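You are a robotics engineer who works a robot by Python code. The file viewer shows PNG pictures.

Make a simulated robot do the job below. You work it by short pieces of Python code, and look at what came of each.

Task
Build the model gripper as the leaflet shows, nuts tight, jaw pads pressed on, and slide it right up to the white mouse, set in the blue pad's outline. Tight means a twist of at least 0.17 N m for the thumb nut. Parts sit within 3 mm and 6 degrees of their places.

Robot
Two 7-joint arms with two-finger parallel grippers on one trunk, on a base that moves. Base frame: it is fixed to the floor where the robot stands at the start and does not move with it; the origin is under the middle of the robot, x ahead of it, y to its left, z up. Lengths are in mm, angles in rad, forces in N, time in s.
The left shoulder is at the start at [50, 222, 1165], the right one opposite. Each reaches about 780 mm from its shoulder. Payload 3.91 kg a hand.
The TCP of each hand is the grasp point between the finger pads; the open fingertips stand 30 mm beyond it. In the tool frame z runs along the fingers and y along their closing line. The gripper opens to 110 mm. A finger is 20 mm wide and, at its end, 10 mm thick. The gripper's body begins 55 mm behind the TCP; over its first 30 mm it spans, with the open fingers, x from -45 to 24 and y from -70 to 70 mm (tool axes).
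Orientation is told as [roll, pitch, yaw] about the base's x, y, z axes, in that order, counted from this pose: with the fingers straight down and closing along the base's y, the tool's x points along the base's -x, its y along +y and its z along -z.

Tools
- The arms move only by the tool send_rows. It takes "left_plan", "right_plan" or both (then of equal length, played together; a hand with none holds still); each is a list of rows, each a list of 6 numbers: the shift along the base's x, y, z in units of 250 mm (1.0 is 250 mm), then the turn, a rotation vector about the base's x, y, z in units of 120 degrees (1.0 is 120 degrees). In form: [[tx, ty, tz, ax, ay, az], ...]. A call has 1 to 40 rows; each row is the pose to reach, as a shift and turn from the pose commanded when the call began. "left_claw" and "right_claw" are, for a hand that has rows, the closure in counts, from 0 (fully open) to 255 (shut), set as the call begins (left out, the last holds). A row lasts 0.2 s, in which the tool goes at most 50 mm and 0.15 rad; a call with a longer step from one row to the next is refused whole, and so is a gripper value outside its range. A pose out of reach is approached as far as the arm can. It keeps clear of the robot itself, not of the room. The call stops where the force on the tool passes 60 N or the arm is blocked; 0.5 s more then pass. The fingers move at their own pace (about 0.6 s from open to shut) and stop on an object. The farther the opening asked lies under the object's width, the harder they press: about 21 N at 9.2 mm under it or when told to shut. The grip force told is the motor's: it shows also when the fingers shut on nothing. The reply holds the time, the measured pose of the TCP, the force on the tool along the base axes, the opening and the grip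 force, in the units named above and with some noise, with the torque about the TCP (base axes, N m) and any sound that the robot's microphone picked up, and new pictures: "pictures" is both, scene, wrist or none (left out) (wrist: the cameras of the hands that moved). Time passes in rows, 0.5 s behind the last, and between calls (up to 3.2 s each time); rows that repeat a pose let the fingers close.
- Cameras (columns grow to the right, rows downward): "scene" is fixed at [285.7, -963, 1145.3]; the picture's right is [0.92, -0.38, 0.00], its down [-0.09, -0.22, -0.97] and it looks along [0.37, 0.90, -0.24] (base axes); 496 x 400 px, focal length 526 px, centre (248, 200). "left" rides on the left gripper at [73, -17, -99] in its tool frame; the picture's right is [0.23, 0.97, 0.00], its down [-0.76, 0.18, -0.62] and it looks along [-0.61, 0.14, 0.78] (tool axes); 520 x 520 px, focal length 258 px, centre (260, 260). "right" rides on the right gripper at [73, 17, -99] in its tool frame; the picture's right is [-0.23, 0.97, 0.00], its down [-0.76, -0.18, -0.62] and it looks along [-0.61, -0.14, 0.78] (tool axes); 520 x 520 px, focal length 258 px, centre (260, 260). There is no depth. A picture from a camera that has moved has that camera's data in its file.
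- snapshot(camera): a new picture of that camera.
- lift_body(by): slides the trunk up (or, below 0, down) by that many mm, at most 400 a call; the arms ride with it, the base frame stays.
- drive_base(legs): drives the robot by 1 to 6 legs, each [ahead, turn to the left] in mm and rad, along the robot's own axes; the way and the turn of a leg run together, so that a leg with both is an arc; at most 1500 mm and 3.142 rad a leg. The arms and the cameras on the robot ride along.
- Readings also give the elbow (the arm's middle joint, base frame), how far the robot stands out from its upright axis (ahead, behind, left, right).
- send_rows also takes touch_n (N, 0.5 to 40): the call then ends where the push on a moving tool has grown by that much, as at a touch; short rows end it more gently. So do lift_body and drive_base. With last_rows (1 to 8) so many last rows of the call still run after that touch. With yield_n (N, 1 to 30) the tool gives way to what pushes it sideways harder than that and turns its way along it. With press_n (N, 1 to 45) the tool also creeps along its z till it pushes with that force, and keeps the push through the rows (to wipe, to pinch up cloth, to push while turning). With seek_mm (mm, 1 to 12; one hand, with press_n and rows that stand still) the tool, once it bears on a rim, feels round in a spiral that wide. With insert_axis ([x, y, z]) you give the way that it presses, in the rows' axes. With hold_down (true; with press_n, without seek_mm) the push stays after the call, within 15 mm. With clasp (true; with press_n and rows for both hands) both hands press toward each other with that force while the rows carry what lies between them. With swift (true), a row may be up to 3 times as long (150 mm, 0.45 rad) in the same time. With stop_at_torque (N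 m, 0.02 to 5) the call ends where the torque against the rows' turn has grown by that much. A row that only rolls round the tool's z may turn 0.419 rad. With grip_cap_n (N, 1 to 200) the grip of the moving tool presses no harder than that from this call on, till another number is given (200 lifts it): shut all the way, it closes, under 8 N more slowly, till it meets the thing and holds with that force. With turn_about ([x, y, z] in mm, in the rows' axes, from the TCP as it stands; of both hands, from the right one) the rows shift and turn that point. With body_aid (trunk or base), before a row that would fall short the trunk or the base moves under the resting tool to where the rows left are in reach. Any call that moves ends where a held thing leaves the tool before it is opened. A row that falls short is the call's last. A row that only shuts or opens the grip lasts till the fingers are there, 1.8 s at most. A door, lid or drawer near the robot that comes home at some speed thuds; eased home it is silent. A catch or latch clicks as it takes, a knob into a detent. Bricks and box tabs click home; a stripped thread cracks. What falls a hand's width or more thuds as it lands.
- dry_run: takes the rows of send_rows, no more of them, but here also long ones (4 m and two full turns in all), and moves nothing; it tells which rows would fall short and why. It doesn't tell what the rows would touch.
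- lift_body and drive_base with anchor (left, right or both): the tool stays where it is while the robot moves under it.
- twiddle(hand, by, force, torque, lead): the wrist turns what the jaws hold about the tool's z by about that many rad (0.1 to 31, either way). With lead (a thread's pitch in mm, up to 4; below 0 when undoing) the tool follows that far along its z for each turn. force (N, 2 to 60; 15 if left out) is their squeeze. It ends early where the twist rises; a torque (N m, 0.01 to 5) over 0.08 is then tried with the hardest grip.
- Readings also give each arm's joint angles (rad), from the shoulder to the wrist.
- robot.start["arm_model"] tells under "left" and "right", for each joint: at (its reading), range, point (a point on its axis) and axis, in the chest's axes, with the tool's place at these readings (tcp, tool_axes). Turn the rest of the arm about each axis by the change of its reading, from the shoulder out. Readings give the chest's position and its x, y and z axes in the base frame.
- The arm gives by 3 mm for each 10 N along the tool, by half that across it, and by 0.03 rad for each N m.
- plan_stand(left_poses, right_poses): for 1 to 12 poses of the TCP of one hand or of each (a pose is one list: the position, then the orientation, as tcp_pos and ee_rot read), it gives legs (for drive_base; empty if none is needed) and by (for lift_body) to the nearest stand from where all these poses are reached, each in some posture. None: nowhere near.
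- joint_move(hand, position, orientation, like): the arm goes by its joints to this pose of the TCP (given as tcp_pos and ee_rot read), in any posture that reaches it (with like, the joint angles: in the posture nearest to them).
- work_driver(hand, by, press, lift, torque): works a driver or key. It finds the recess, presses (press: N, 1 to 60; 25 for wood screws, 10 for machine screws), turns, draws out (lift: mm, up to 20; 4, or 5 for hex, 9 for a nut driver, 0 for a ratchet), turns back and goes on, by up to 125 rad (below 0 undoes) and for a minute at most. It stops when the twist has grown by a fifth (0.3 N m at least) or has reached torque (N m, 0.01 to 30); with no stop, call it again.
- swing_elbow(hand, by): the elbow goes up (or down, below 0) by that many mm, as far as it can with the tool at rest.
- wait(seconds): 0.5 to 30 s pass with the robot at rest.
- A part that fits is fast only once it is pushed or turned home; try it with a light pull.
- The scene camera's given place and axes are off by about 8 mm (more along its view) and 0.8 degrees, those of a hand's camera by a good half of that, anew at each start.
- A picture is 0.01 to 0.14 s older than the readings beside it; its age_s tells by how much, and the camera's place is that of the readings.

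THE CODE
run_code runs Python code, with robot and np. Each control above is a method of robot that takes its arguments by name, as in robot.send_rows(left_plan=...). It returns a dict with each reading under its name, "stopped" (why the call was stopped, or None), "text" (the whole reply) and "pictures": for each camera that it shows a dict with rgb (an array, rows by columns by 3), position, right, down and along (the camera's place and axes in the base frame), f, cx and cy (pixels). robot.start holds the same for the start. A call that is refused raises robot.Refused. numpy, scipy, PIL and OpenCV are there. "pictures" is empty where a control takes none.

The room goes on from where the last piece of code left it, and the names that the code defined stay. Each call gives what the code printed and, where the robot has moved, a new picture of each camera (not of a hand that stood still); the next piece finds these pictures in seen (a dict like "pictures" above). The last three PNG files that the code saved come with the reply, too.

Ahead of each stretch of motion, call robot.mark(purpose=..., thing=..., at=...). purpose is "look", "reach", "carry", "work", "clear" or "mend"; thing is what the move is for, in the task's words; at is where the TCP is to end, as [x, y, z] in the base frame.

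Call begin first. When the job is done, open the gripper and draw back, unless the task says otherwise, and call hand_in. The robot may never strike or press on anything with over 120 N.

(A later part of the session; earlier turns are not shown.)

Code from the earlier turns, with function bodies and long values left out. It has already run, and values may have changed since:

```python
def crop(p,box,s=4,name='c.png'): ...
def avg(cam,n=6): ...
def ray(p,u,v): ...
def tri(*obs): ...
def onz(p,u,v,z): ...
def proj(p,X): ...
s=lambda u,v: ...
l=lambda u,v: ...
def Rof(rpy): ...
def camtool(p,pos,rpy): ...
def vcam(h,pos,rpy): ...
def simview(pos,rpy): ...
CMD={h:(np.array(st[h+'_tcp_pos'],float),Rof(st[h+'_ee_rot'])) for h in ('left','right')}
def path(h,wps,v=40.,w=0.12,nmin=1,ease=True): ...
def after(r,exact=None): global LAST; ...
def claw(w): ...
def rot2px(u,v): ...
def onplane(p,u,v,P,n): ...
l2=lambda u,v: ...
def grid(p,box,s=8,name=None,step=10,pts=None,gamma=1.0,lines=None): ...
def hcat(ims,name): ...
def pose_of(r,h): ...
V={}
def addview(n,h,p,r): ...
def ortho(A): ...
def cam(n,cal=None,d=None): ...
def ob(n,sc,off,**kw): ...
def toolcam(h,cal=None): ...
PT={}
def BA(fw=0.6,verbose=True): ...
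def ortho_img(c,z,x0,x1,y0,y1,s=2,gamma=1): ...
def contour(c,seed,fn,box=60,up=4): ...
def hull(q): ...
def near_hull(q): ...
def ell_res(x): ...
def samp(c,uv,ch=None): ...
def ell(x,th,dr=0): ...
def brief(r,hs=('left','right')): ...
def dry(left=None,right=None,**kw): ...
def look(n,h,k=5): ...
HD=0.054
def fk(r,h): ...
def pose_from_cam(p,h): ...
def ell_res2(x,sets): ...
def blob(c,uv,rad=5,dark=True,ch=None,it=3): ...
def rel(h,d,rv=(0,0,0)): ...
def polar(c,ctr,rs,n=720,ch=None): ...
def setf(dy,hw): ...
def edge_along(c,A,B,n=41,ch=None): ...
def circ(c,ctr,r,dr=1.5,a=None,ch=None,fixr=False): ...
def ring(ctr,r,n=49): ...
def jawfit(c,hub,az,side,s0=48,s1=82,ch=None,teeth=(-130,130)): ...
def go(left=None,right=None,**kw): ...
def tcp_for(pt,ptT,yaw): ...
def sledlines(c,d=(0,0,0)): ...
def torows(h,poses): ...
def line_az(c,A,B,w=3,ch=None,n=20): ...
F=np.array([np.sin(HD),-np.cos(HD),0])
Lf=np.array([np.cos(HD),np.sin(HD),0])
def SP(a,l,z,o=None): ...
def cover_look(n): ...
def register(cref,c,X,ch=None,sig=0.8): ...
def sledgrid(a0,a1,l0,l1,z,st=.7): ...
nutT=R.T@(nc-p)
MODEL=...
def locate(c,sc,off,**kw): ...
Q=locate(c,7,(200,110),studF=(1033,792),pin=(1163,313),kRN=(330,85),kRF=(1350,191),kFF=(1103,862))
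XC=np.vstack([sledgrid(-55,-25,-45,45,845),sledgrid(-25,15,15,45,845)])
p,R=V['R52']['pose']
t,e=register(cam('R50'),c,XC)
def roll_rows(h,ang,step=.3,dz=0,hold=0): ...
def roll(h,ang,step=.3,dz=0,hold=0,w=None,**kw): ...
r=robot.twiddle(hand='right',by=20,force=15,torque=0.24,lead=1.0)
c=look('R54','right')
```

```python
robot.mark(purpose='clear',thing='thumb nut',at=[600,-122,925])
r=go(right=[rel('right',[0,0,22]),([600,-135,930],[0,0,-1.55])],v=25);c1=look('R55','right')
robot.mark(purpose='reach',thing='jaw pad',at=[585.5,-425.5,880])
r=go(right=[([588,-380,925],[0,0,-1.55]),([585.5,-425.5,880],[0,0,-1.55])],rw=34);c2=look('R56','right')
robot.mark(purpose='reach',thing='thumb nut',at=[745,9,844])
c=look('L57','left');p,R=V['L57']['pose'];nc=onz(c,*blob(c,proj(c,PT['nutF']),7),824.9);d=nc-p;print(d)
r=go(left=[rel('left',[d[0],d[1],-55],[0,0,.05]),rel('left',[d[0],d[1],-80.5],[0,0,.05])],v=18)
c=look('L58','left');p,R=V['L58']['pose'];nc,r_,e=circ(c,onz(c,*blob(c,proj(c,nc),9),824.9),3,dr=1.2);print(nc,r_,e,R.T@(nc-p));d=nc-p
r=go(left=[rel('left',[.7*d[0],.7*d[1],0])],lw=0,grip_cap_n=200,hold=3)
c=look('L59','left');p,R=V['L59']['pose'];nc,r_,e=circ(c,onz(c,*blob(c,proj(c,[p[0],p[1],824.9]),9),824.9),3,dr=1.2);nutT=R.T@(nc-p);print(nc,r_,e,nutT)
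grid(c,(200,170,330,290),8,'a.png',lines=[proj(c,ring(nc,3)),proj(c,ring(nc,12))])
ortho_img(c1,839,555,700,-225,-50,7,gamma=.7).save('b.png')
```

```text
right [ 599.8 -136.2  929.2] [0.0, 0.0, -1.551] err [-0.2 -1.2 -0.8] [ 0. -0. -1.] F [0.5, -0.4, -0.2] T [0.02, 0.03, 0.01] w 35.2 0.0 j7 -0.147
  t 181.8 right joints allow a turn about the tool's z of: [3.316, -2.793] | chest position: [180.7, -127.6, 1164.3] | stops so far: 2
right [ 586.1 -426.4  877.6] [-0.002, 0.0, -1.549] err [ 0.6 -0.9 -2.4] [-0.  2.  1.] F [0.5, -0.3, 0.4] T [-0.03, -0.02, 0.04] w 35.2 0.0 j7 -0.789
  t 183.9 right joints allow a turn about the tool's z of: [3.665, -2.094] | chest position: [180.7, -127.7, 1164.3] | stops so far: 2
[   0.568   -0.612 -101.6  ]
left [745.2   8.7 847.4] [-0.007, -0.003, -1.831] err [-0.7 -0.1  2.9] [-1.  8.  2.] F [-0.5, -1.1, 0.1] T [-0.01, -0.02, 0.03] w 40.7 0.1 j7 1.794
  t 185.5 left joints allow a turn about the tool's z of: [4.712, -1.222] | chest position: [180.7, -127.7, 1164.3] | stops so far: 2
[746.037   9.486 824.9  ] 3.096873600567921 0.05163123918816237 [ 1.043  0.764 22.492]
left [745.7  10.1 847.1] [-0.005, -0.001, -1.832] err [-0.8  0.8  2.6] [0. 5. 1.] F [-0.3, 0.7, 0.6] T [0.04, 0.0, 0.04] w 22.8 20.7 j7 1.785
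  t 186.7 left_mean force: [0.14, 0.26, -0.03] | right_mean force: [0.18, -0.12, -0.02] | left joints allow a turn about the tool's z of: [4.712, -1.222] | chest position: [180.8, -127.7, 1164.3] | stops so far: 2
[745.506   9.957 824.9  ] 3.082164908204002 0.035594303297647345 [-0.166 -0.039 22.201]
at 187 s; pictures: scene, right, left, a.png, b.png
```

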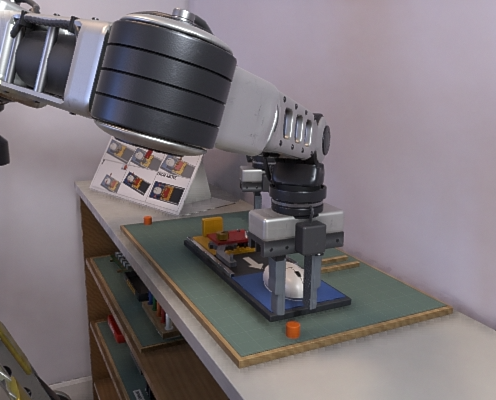

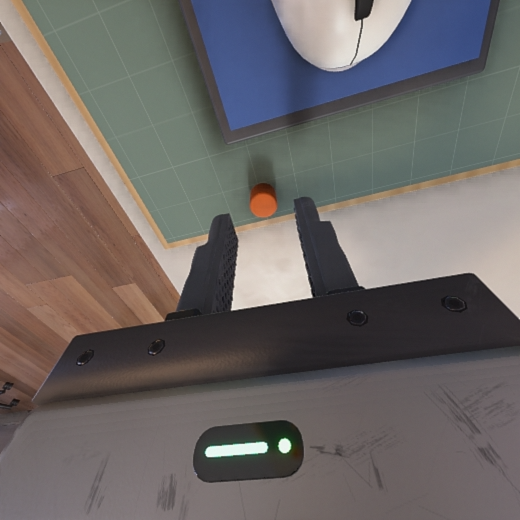

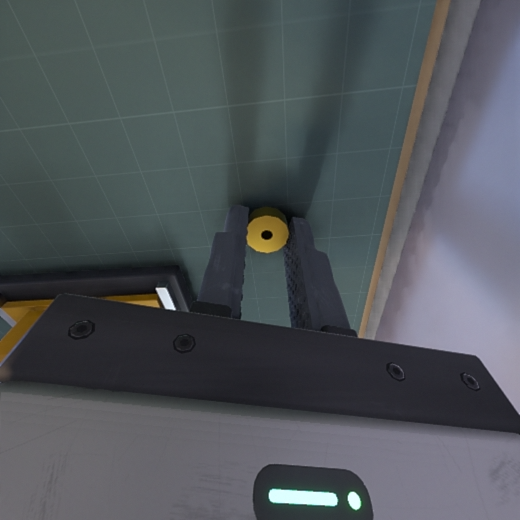

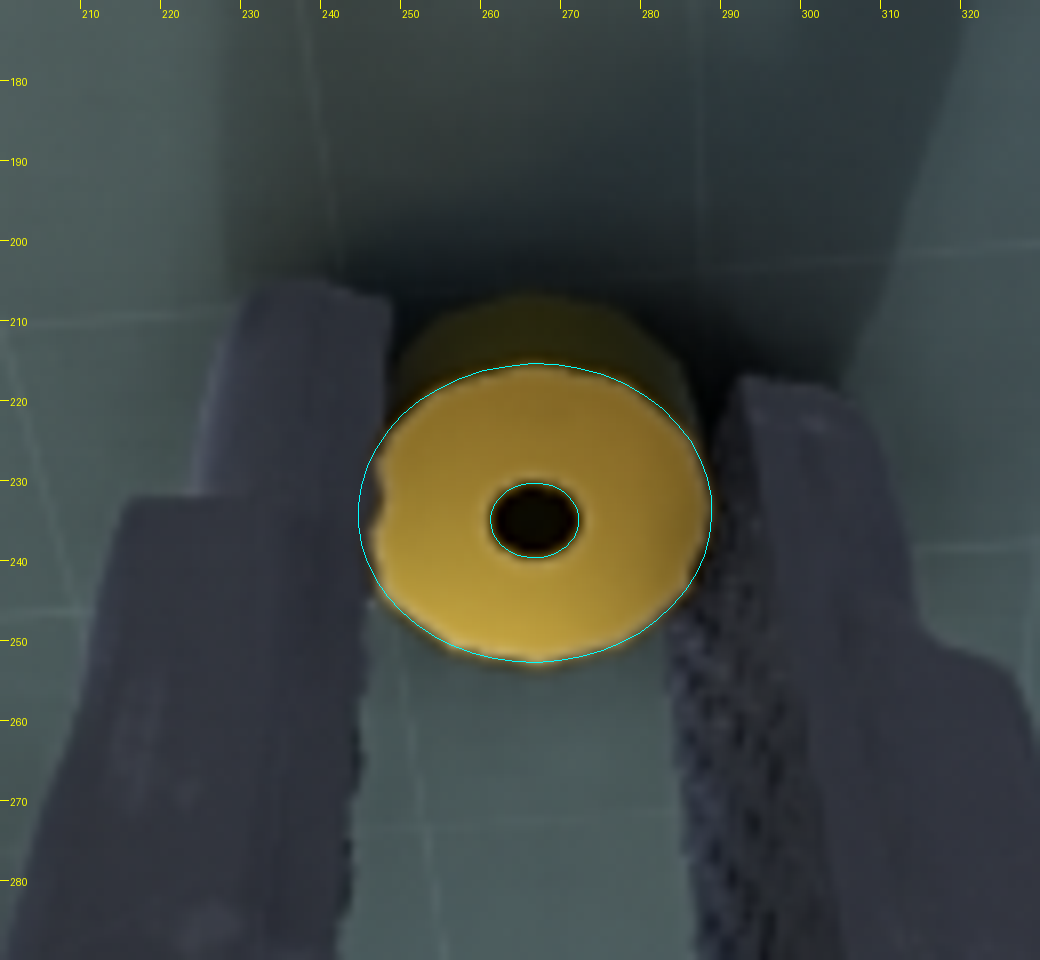

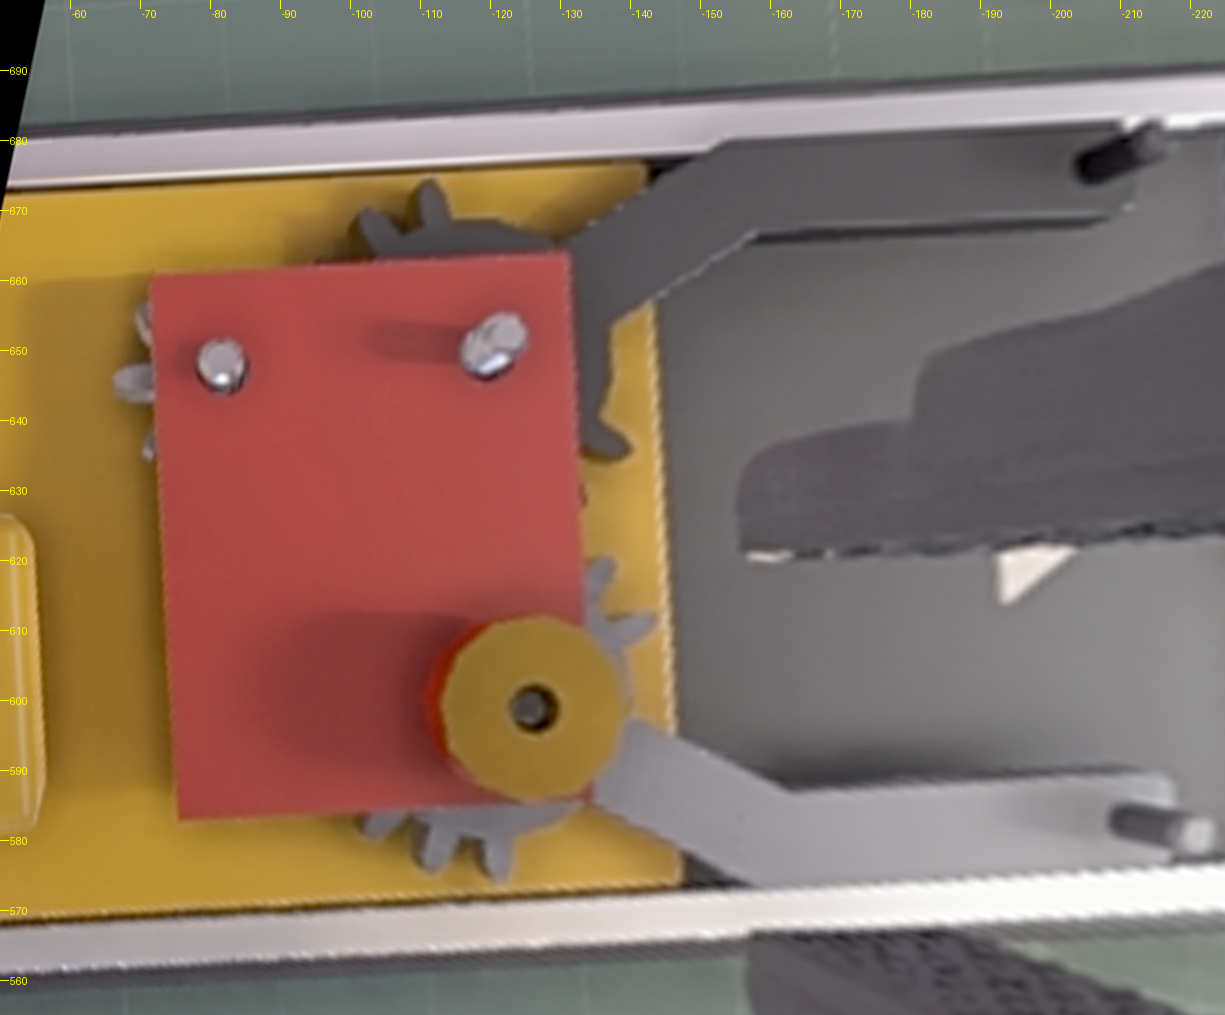

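```python
def o2px(c,u,v,z=839,x1=700,y1=-50,s=7): return tuple(proj(c,[x1-v/s,y1-u/s,z]))
MODEL.update(nutN=(0,-24.37,858.3),nutF=(0,24.37,858.3))
Q=locate(c1,1,(0,0),studF=o2px(c1,506,331),pin=o2px(c1,222,361),kRN=o2px(c1,178,819),kRF=o2px(c1,151,275),kFF=o2px(c1,570,252))
z=Q['kRN'][2];o=(Q['studN']+Q['studF'])/2
for k,uv in dict(kRN=(178,819),kRF=(151,275),kFF=(570,252)).items(): g=onz(c1,*o2px(c1,*uv),z)-o;print(k,g@F,g@Lf)
for z in (856,857,858,859): print(z,onz(c1,*o2px(c1,534,708),z)-Q['studN'])
tp,tR=tcp_for([*Q['studF'][:2],875],nutT,4.45);print(tp)
wp=[([744,8,885],tR),([715,-35,920],tR),(tp+[12,16,20],tR),(tp+[0,0,10],tR),(tp,tR)]
if dry(left=wp,v=28):
    robot.mark(purpose='carry',thing='thumb nut',at=[float(tp[0]),float(tp[1]),883.])
    r=go(left=wp,v=28,hold=1)
    c=look('L60','left');p,R=V['L60']['pose'];print(p+R@nutT)
    grid(c,(100,110,320,290),7,'a.png',step=20,gamma=.8,pts=proj(c,list(Q.values())),lines=[proj(c,ring(p+R@nutT,3.2))])
```

```text
sled [ 624.321 -119.125   -1.071    0.054] res [-1.3  0.8 -0.2  0.8  0.1  0.1  0.8 -0.8  0.5 -0.9]
kRN -46.18361977915315 -38.13911681606783
kRF -45.84943204666992 37.668437778479785
kFF 12.555664431031454 37.71735596021913
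856 [ 0.032 -0.098  1.871]
857 [0.1   0.241 2.871]
858 [0.168 0.579 3.871]
859 [0.237 0.918 4.871]
[ 648.737 -117.67   897.201]
9 every row is in reach
left [ 648.9 -118.4  899.6] [-0.005, -0.003, -1.83] err [ 0.2 -0.7  2.4] [-2.  6.  3.] F [0.1, 0.0, 0.3] T [-0.04, 0.0, -0.02] w 22.8 21.1 j7 2.368
  t 189.0 left joints allow a turn about the tool's z of: [5.236, -0.698] | chest position: [180.7, -127.7, 1164.3] | stops so far: 2
[ 648.695 -118.586  877.4  ]
at 189 s; pictures: scene, left, a.png
```

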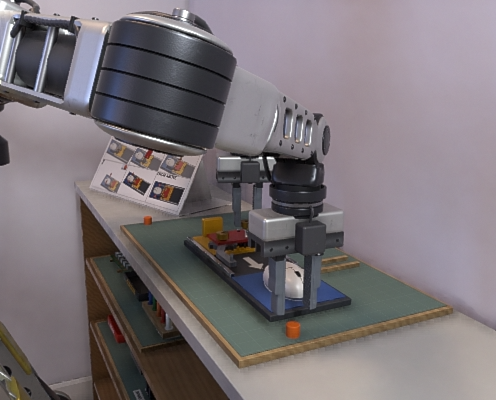

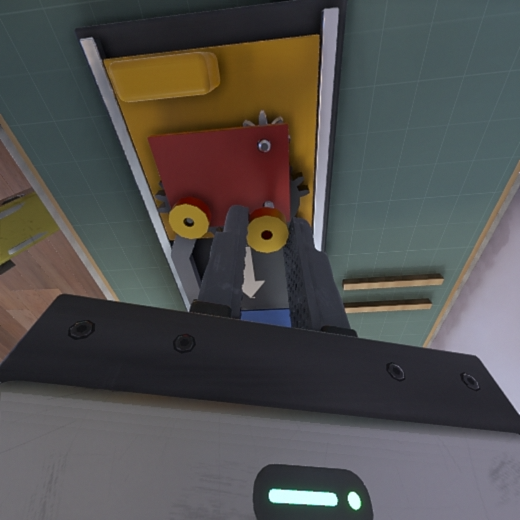

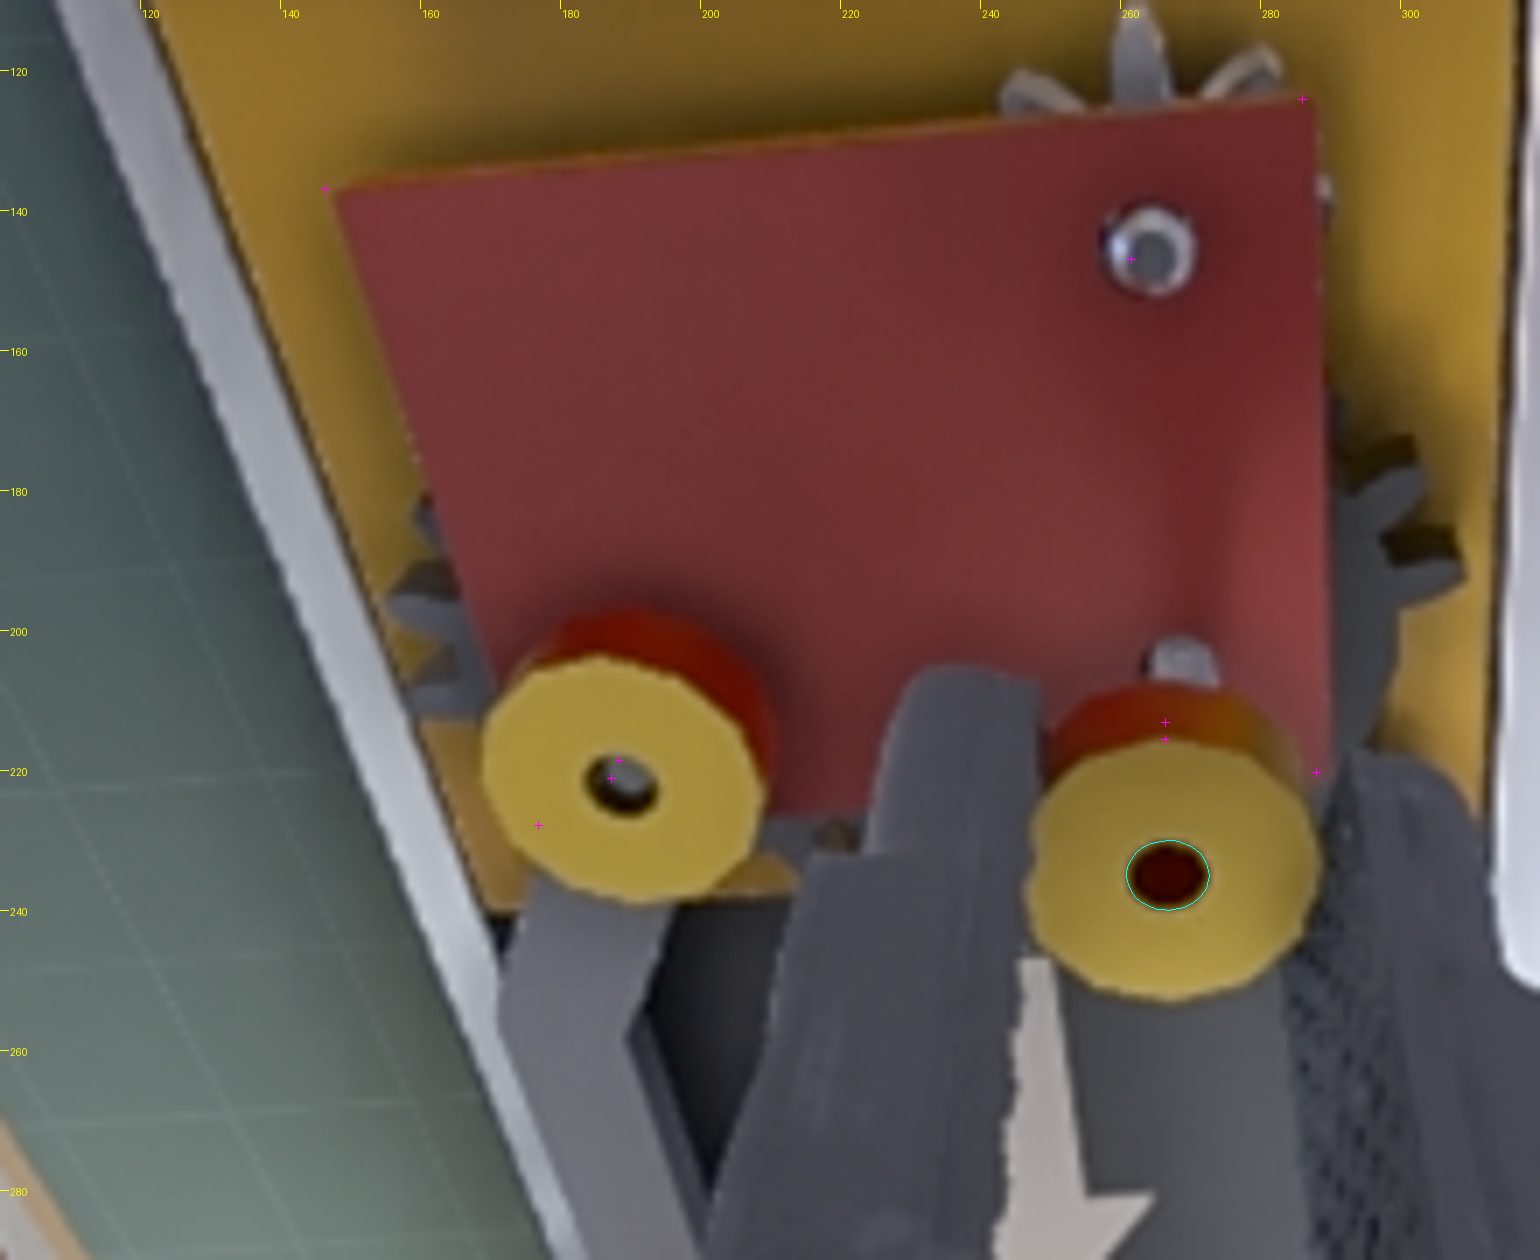

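```python
MODEL.update(nutN=(0,-24.37,857.5),nutF=(0,24.37,857.5),kRF=(-46,37.8,845),kFF=(12.4,37.8,845))
Q=locate(c,7,(100,110),pin=(1149,257),kRN=(333,191),kRF=(1316,100),nutN=(621,785))
print('stud foot',onz(c,100+1180/7,110+636/7,Q['kRN'][2])-Q['studF'])
d=Q['studF']-(p+R@nutT);print(d)
o=(Q['studN']+Q['studF'])/2;XC=np.array([SP(a,l,845,o) for a in np.arange(-52,-22,.7) for l in np.arange(-44,44,.7)])
r=go(left=[rel('left',[d[0],d[1],-3],[0,-.003,0]),rel('left',[d[0],d[1],-17],[0,-.003,0])],v=1.5,touch_n=2.5)
c=look('L61','left');p,R=V['L61']['pose'];t,e=register(cam('L60'),c,XC);print(t,e,'offset',Q['studF']+t-(p+R@nutT))
hcat([grid(c,(140,130,320,270),6,gamma=.7),grid(avg('scene'),(210,210,260,260),10)],'a.png')
```

```text
sled [ 625.662 -118.739    0.87     0.055] res [-0.2  0.4 -0.3  0.1  0.2 -0.1  0.3 -0.5]
stud foot [  0.108   3.692 -10.2  ]
[  1.3     1.198 -21.33 ]
left [ 650.  -115.6  885.5] [-0.005, -0.001, -1.832] err [-0.   0.9  0. ] [0. 8. 1.] F [-0.4, -0.6, 0.5] T [0.02, 0.02, 0.0] w 22.8 21.2 j7 2.354
  t 191.9 left joints allow a turn about the tool's z of: [5.236, -0.698] | chest position: [180.7, -127.7, 1164.3] | stops so far: 2 | stopped in row 12 (left hand): the force on the tool changed by as much as was asked; the commanded pose now lies on the row's line, as far along as the tool got
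[-0.434  1.085 -0.235] 0.1751954852212103 offset [-0.245 -0.56  -7.465]
at 192 s; pictures: scene, left, a.png
```

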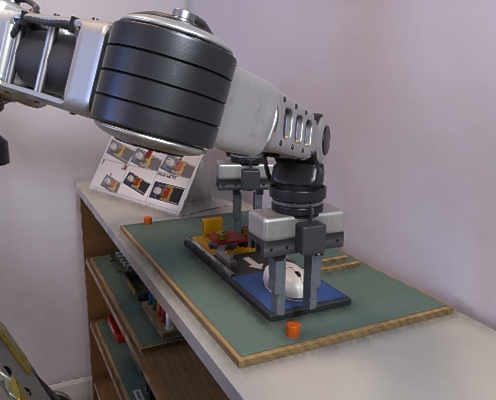

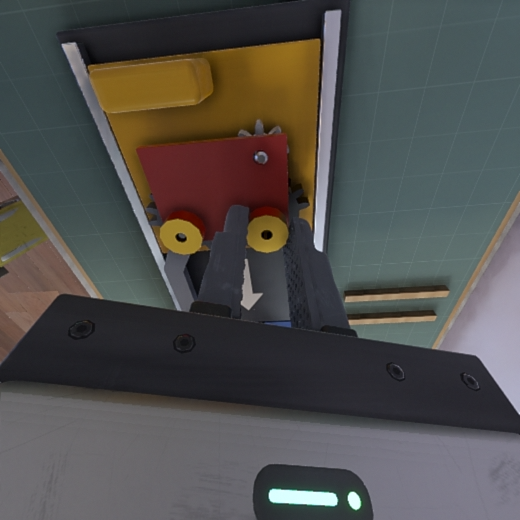

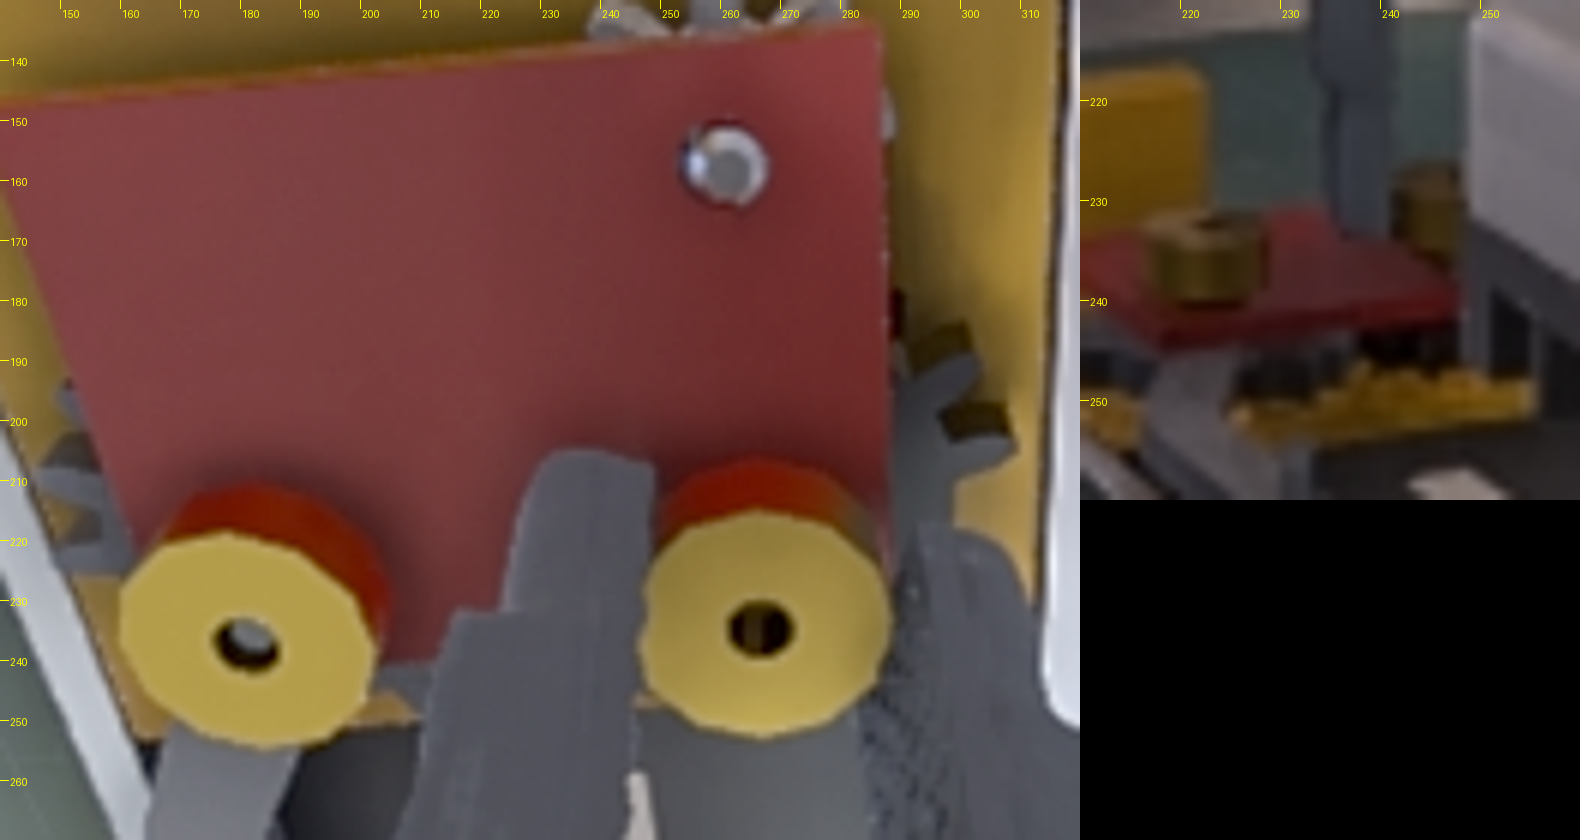

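```python
robot.mark(purpose='work',thing='thumb nut',at=[650.,-116.,880.])
r=roll('left',2.0,step=.22,press_n=2.5,stop_at_torque=.12,hold=1)
if not r['stopped']:
    r=robot.twiddle(hand='left',by=24,force=15,torque=0.24,lead=1.0);after(r,{'left':None});brief(r,['left'])
c=look('L62','left')
hcat([grid(c,(150,140,380,300),5,gamma=.7),grid(avg('scene'),(210,210,260,260),10)],'a.png')
```

```text
left [ 649.4 -116.5  884.2] [0.0, -0.001, 2.448] err [0. 0. 0.] [0. 0. 0.] F [-3.8, -1.0, 2.9] T [-0.03, 0.04, 0.01] w 22.7 21.1 j7 0.36
  t 194.4 left joints allow a turn about the tool's z of: [3.316, -2.618] | chest position: [180.2, -127.8, 1164.3] | stops so far: 2
left [ 649.  -116.5  882.3] [-0.003, 0.005, 1.759] err [0. 0. 0.] [0. 0. 0.] F [-0.6, 0.2, 0.5] T [0.0, -0.02, -0.01] w 36.2 0.0 j7 -0.325
  t 242.1 left_mean force: [-0.15, 0.05, -0.06] | right_mean force: [0.02, -0.1, -0.07] | chest position: [180.8, -127.7, 1164.3] | stops so far: 2 | fingers rolled: 17.349 | strokes: 9 | stopped: the twist at the wrist rose to the torque asked for
at 242 s; pictures: scene, left, a.png
```

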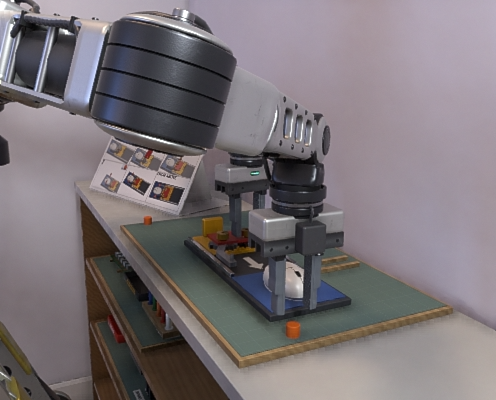

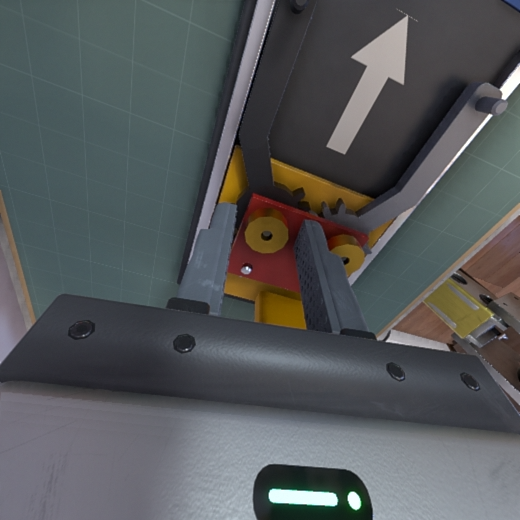

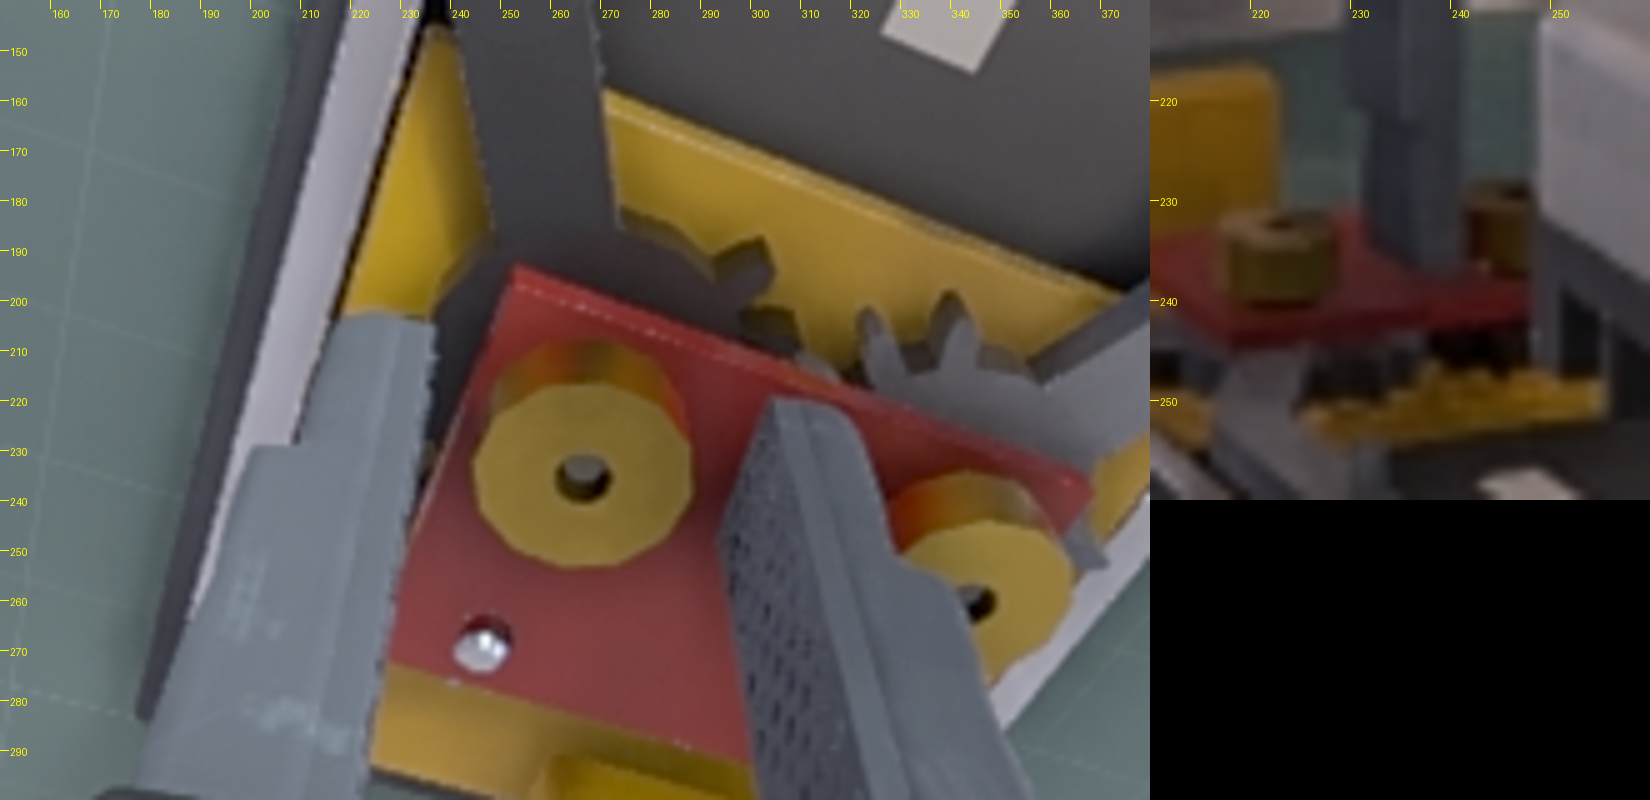

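```python
robot.mark(purpose='clear',thing='thumb nut',at=[645,-110,930])
r=go(left=[rel('left',[0,0,22]),([644,-108,930],[0,0,1.7])],v=25);c1=look('L63','left')
robot.mark(purpose='reach',thing='jaw pad',at=[519.5,147,880])
r=go(left=[([535,115,925],[0,0,1.65]),([519.5,147,880],[0,0,1.65])]);look('L64','left')
def padtop(c,guess,z):
    return circ(c,[guess[0],guess[1],z],9,dr=2.5,a=np.arctan2(*(np.array(guess[:2])-c['position'][:2])[::-1])+np.linspace(-1.5,1.5,31),ch=[1,0,-1])
robot.mark(purpose='reach',thing='jaw pad',at=[585.5,-425.5,846])
c=look('R65','right');p,R=V['R65']['pose'];pc,r_,e=padtop(c,PT['padR'],826.7);print(pc,r_,e);d=pc-p
r=go(right=[rel('right',[d[0],d[1],-18]),rel('right',[d[0],d[1],-33])],v=10)
c=look('R66','right');p,R=V['R66']['pose'];pc,r_,e=padtop(c,pc,826.7);print(pc,r_,e);d=pc-p
r=go(right=[rel('right',[.6*d[0],.6*d[1],0])],rw=0,hold=3)
c=look('R67','right');p,R=V['R67']['pose'];pc,r_,e=padtop(c,p,826.7);padT=R.T@(pc-p);print(pc,r_,e,padT)
grid(c,(220,190,310,270),12,'a.png',lines=[proj(c,ring(pc,9)),proj(c,ring(pc-[0,0,16],9))])
ortho_img(c1,839,555,700,-225,-50,7,gamma=.7).save('b.png')
```

```text
left [ 644.  -108.2  929. ] [0.0, 0.003, 1.702] err [ 0.  -0.2 -1. ] [-3. -0.  2.] F [-0.4, 0.6, 0.5] T [0.04, 0.0, -0.01] w 36.2 0.1 j7 -0.353
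  t 243.1 left joints allow a turn about the tool's z of: [2.618, -3.316] | chest position: [180.8, -127.8, 1164.3] | stops so far: 2
left [520.2 147.4 877.6] [0.0, 0.005, 1.655] err [ 0.7  0.4 -2.4] [-5. -0.  5.] F [-1.1, 1.3, -1.0] T [0.01, 0.03, -0.04] w 36.2 0.2 j7 -0.555
  t 245.4 left joints allow a turn about the tool's z of: [2.443, -3.491] | chest position: [180.8, -127.7, 1164.3] | stops so far: 2
[ 585.936 -426.459  826.7  ] 8.85044911723458 0.040765457514076786
right [ 585.2 -425.3  845.2] [-0.002, 0.0, -1.551] err [-0.   0.5 -1.8] [-0.  2. -1.] F [-0.5, 1.2, 0.6] T [-0.02, 0.0, -0.02] w 35.2 0.0 j7 -0.782
  t 246.8 right joints allow a turn about the tool's z of: [3.665, -2.094] | chest position: [180.7, -127.7, 1164.3] | stops so far: 2
[ 585.327 -425.325  826.7  ] 8.82399061665894 0.031865101403321106
right [ 585.9 -426.2  845.5] [-0.002, 0.0, -1.551] err [ 0.6 -0.4 -1.5] [-0.  2. -1.] F [0.3, -0.4, -0.2] T [-0.03, 0.0, 0.0] w 17.5 20.5 j7 -0.785
  t 248.0 left_mean force: [-0.15, 0.15, 0.16] | right_mean force: [-0.23, 0.38, 0.32] | right joints allow a turn about the tool's z of: [3.665, -2.094] | chest position: [180.8, -127.7, 1164.3] | stops so far: 2
[ 585.827 -426.378  826.7  ] 8.845610306844478 0.0849866673696944 [-0.176 -0.039 18.8  ]
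at 248 s; pictures: scene, right, left, a.png, b.png
```

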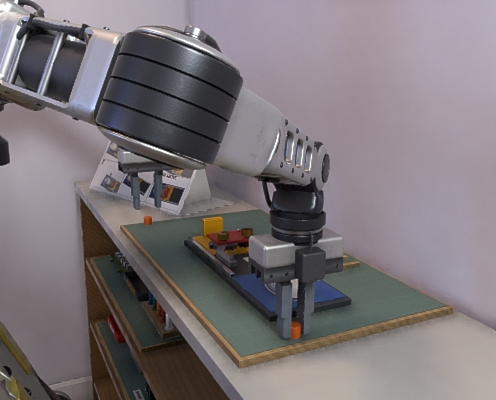

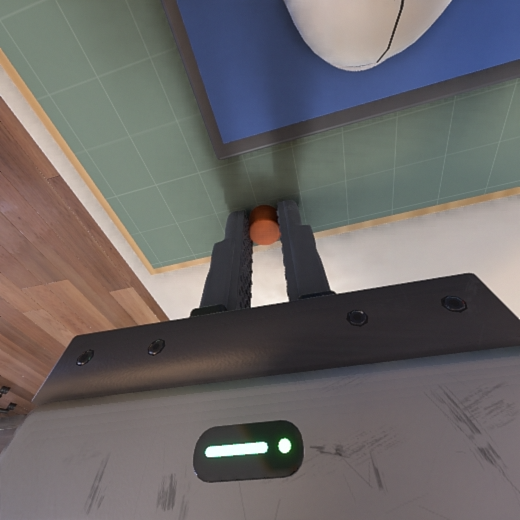

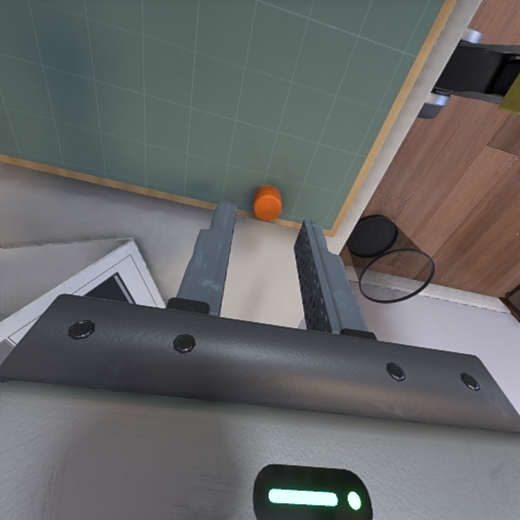

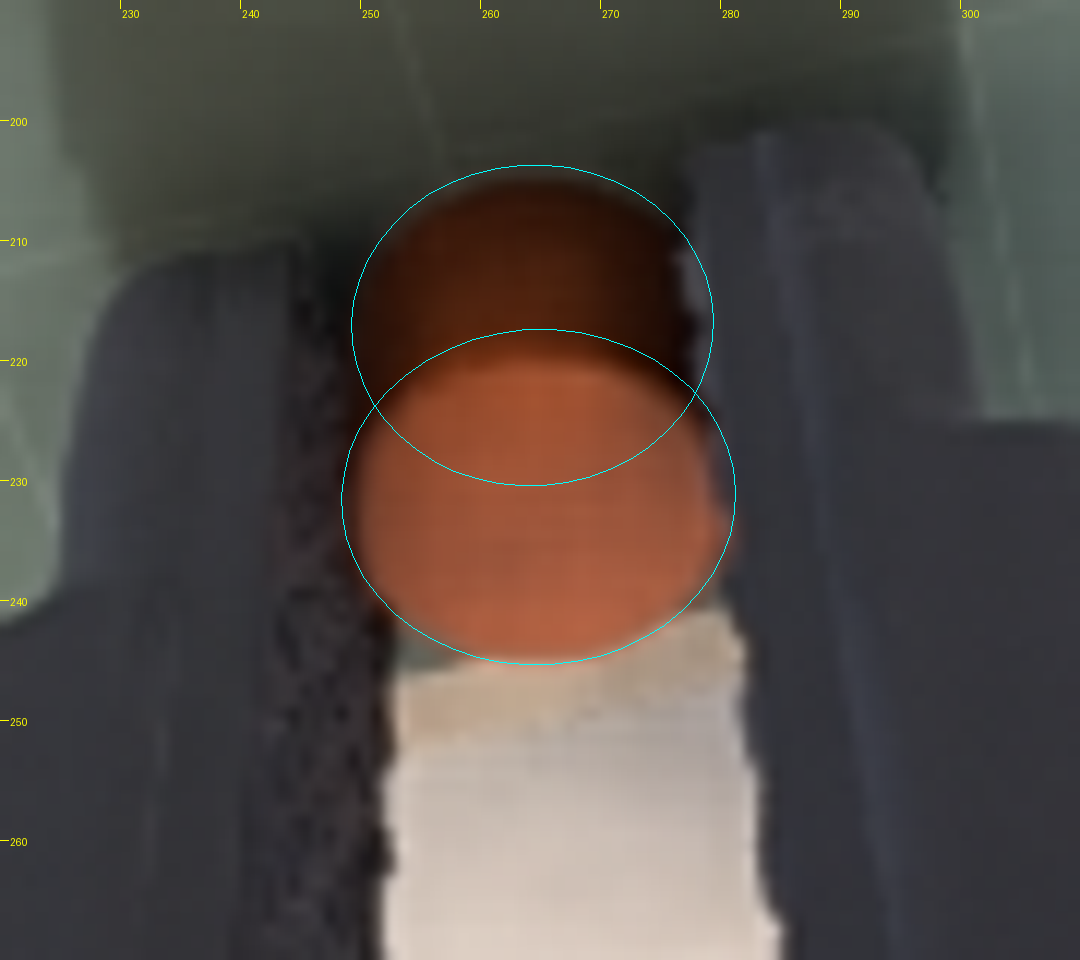

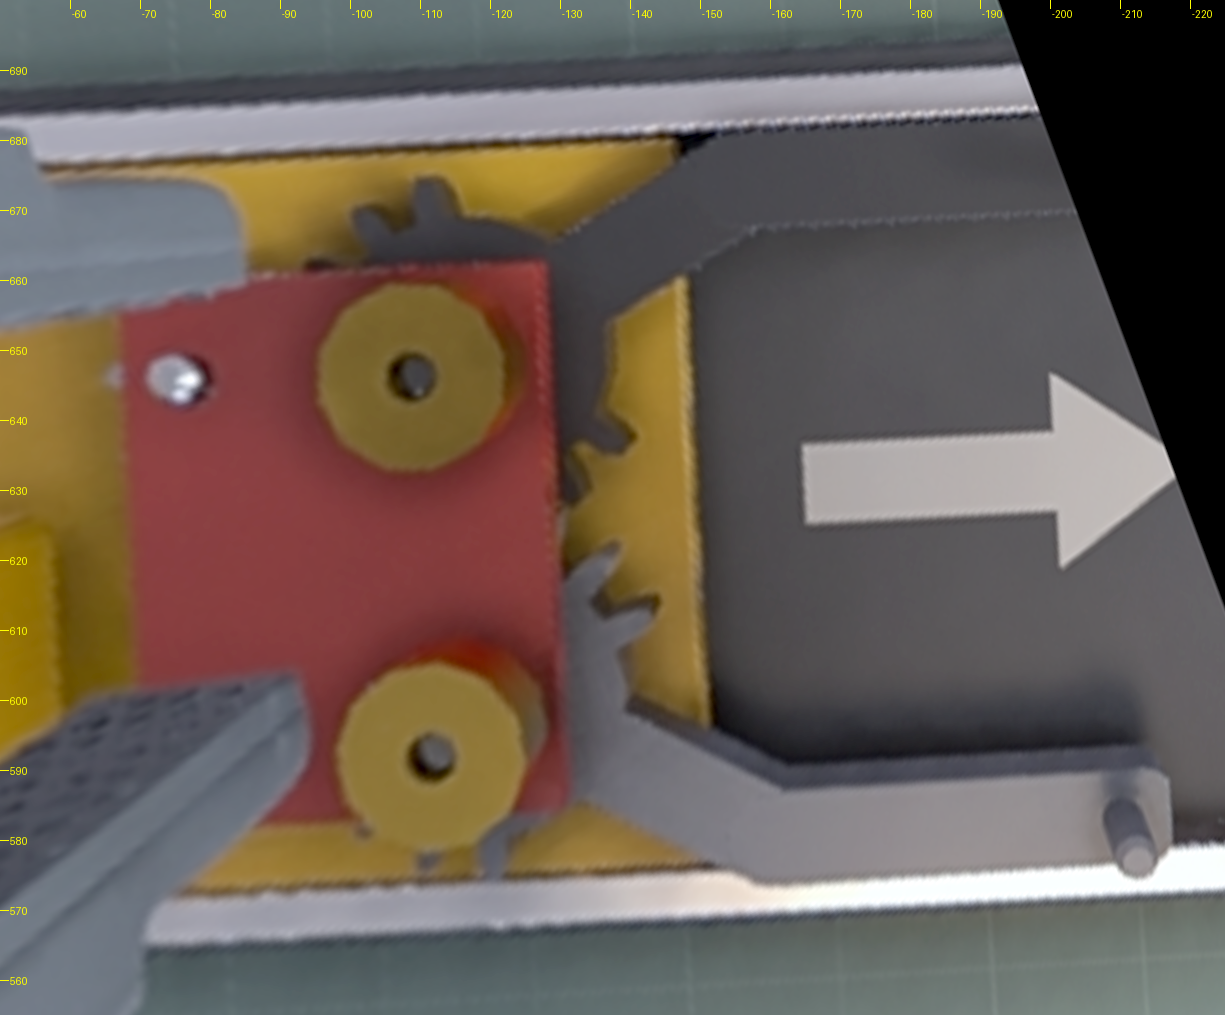

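```python
padT=np.array([-.5,0,18.8])
tp,tR=tcp_for([677,-205.4,877],padT,-np.pi/2+HD)
wp=[([587,-423,890],tR),([610,-365,925],tR),(tp+[-10,-28,26],tR),(tp+[0,0,10],tR),(tp,tR)]
if dry(right=wp,v=30):
    robot.mark(purpose='carry',thing='jaw pad',at=[677.,-205.,885.])
    r=go(right=wp,v=30,hold=1)
    c=look('R68','right');p,R=V['R68']['pose'];print(p+R@padT)
    hcat([grid(c,(225,160,305,260),9,gamma=.55,lines=[proj(c,ring([677,-205.4,839],2.9)),proj(c,ring(p+R@padT,9))]),grid(avg('scene'),(245,215,310,275),12,gamma=.8)],'a.png')
    ortho_img(c,839,570,700,-225,-100,8,gamma=.55).save('b.png')
```

```text
12 every row is in reach
right [ 676.9 -206.8  892.2] [0.0, -0.001, -1.518] err [-0.1 -1.9 -3.6] [-1. -0. -1.] F [0.4, -0.7, -0.1] T [0.01, -0.03, 0.0] w 17.5 20.6 j7 -0.517
  t 250.9 right joints allow a turn about the tool's z of: [3.665, -2.443] | chest position: [180.7, -128.2, 1164.3] | stops so far: 2
[ 676.927 -207.318  873.401]
at 251 s; pictures: scene, right, a.png, b.png
```

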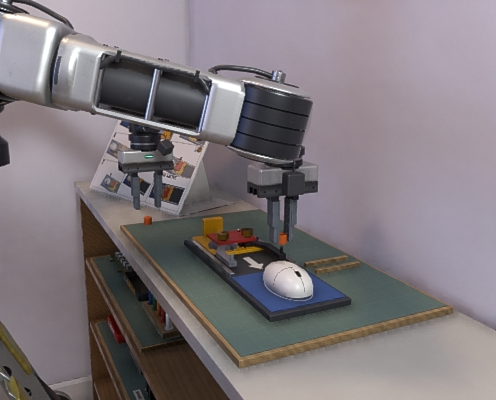

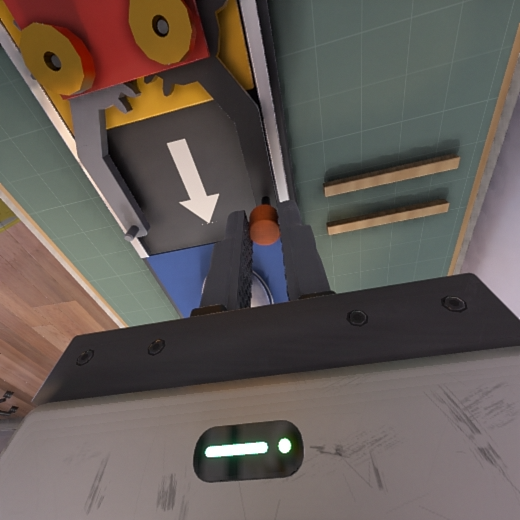

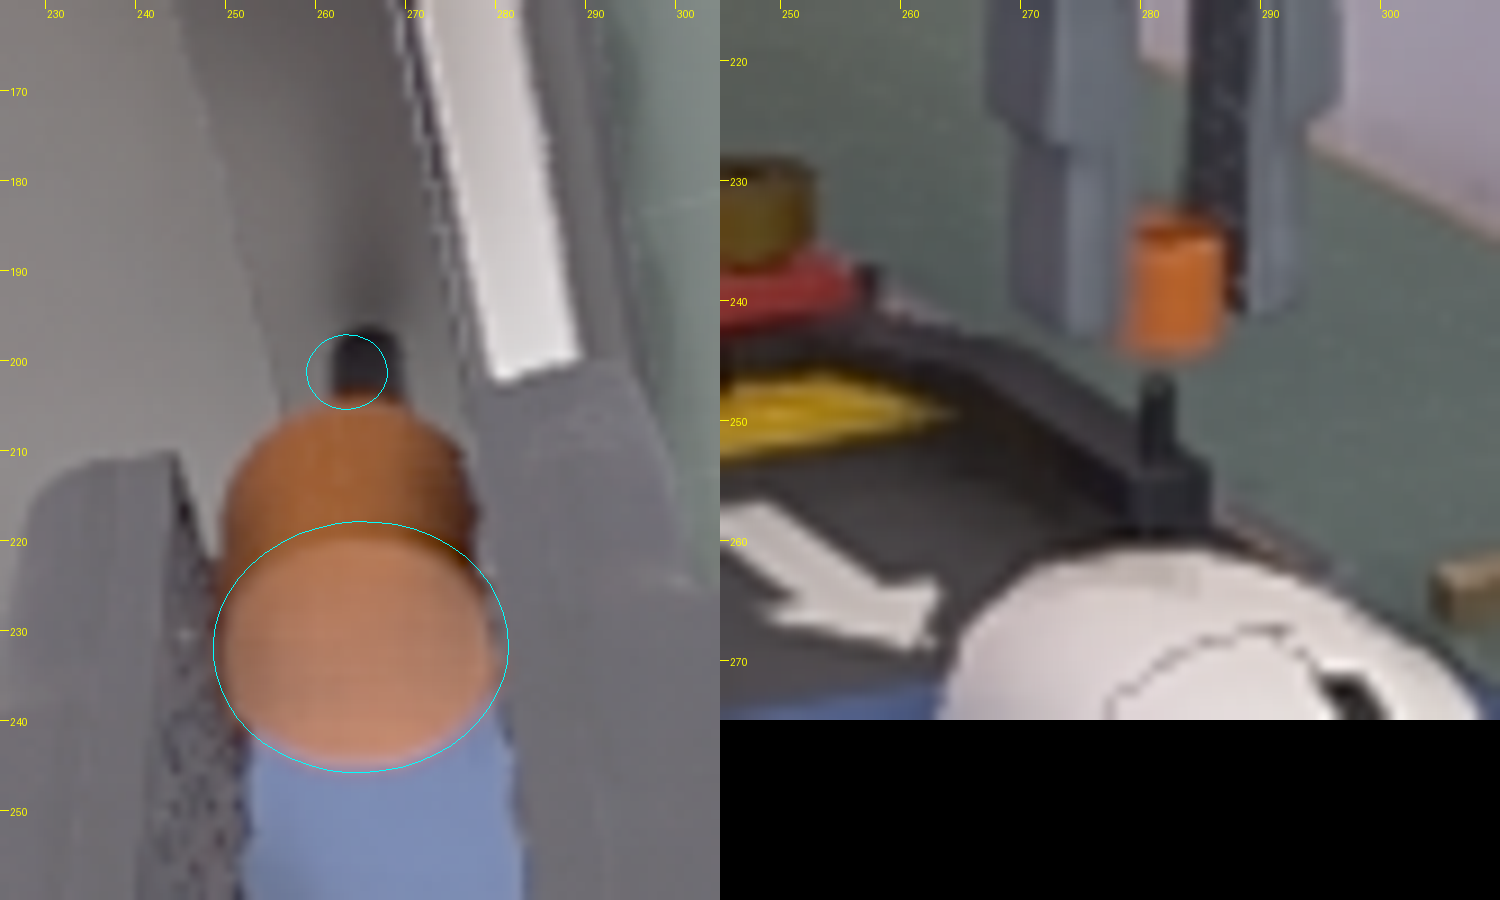

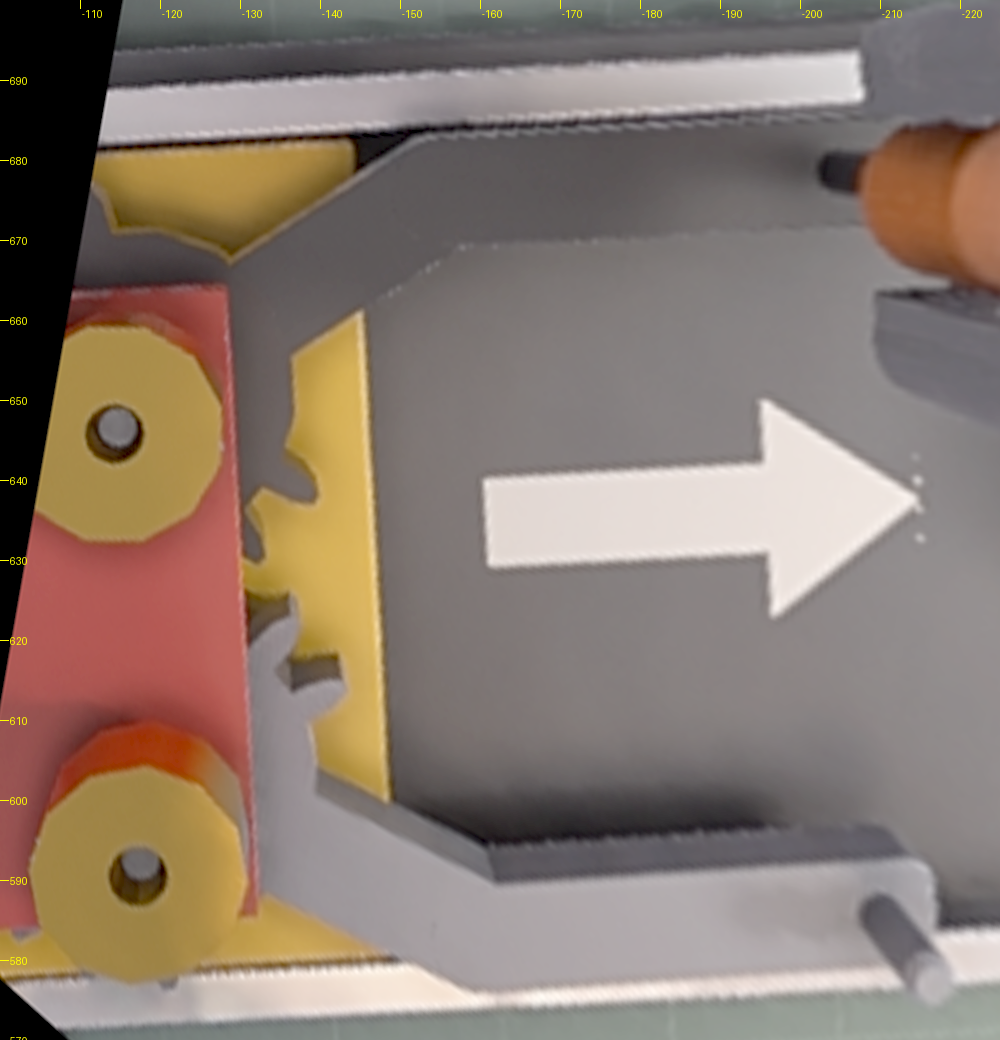

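```python
o8=lambda u,v:o2px(c,u,v,839,700,-100,8)
Q=locate(c,1,(0,0),nutF=o8(115,433),nutN=o8(138,874))
z=839+Q['nutF'][2]-857.5
foot=onz(c,*o8(818+20.5,171),z);print(foot,np.hypot(*(foot-Q['nutF'])[:2]),'grey',np.hypot(*(onz(c,*o8(878,912),z)-Q['nutN'])[:2]))
for nm,g,sg in (('black',foot-Q['nutF'],1),('grey',onz(c,*o8(878,912),z)-Q['nutN'],-1)): print(nm,g@F,g@Lf*sg)
d=foot-(p+R@padT);print(d)
o=(Q['studN']+Q['studF'])/2;XA=np.array([SP(a,l,836,o) for a in np.arange(15,60,.8) for l in np.arange(-55,55,.8)])
```

```text
sled [ 626.345 -117.667   -0.296    0.053] res [ 0.  -0.1 -0.   0.1]
[ 678.61  -204.953  838.704] 92.87370633544758 grey 92.37532666995463
black 89.95324920198215 23.10710467559821
grey 89.93623796559865 21.08729660188905
[  1.682   2.365 -34.697]
at 251 s; pictures: none, as the robot has not moved
```

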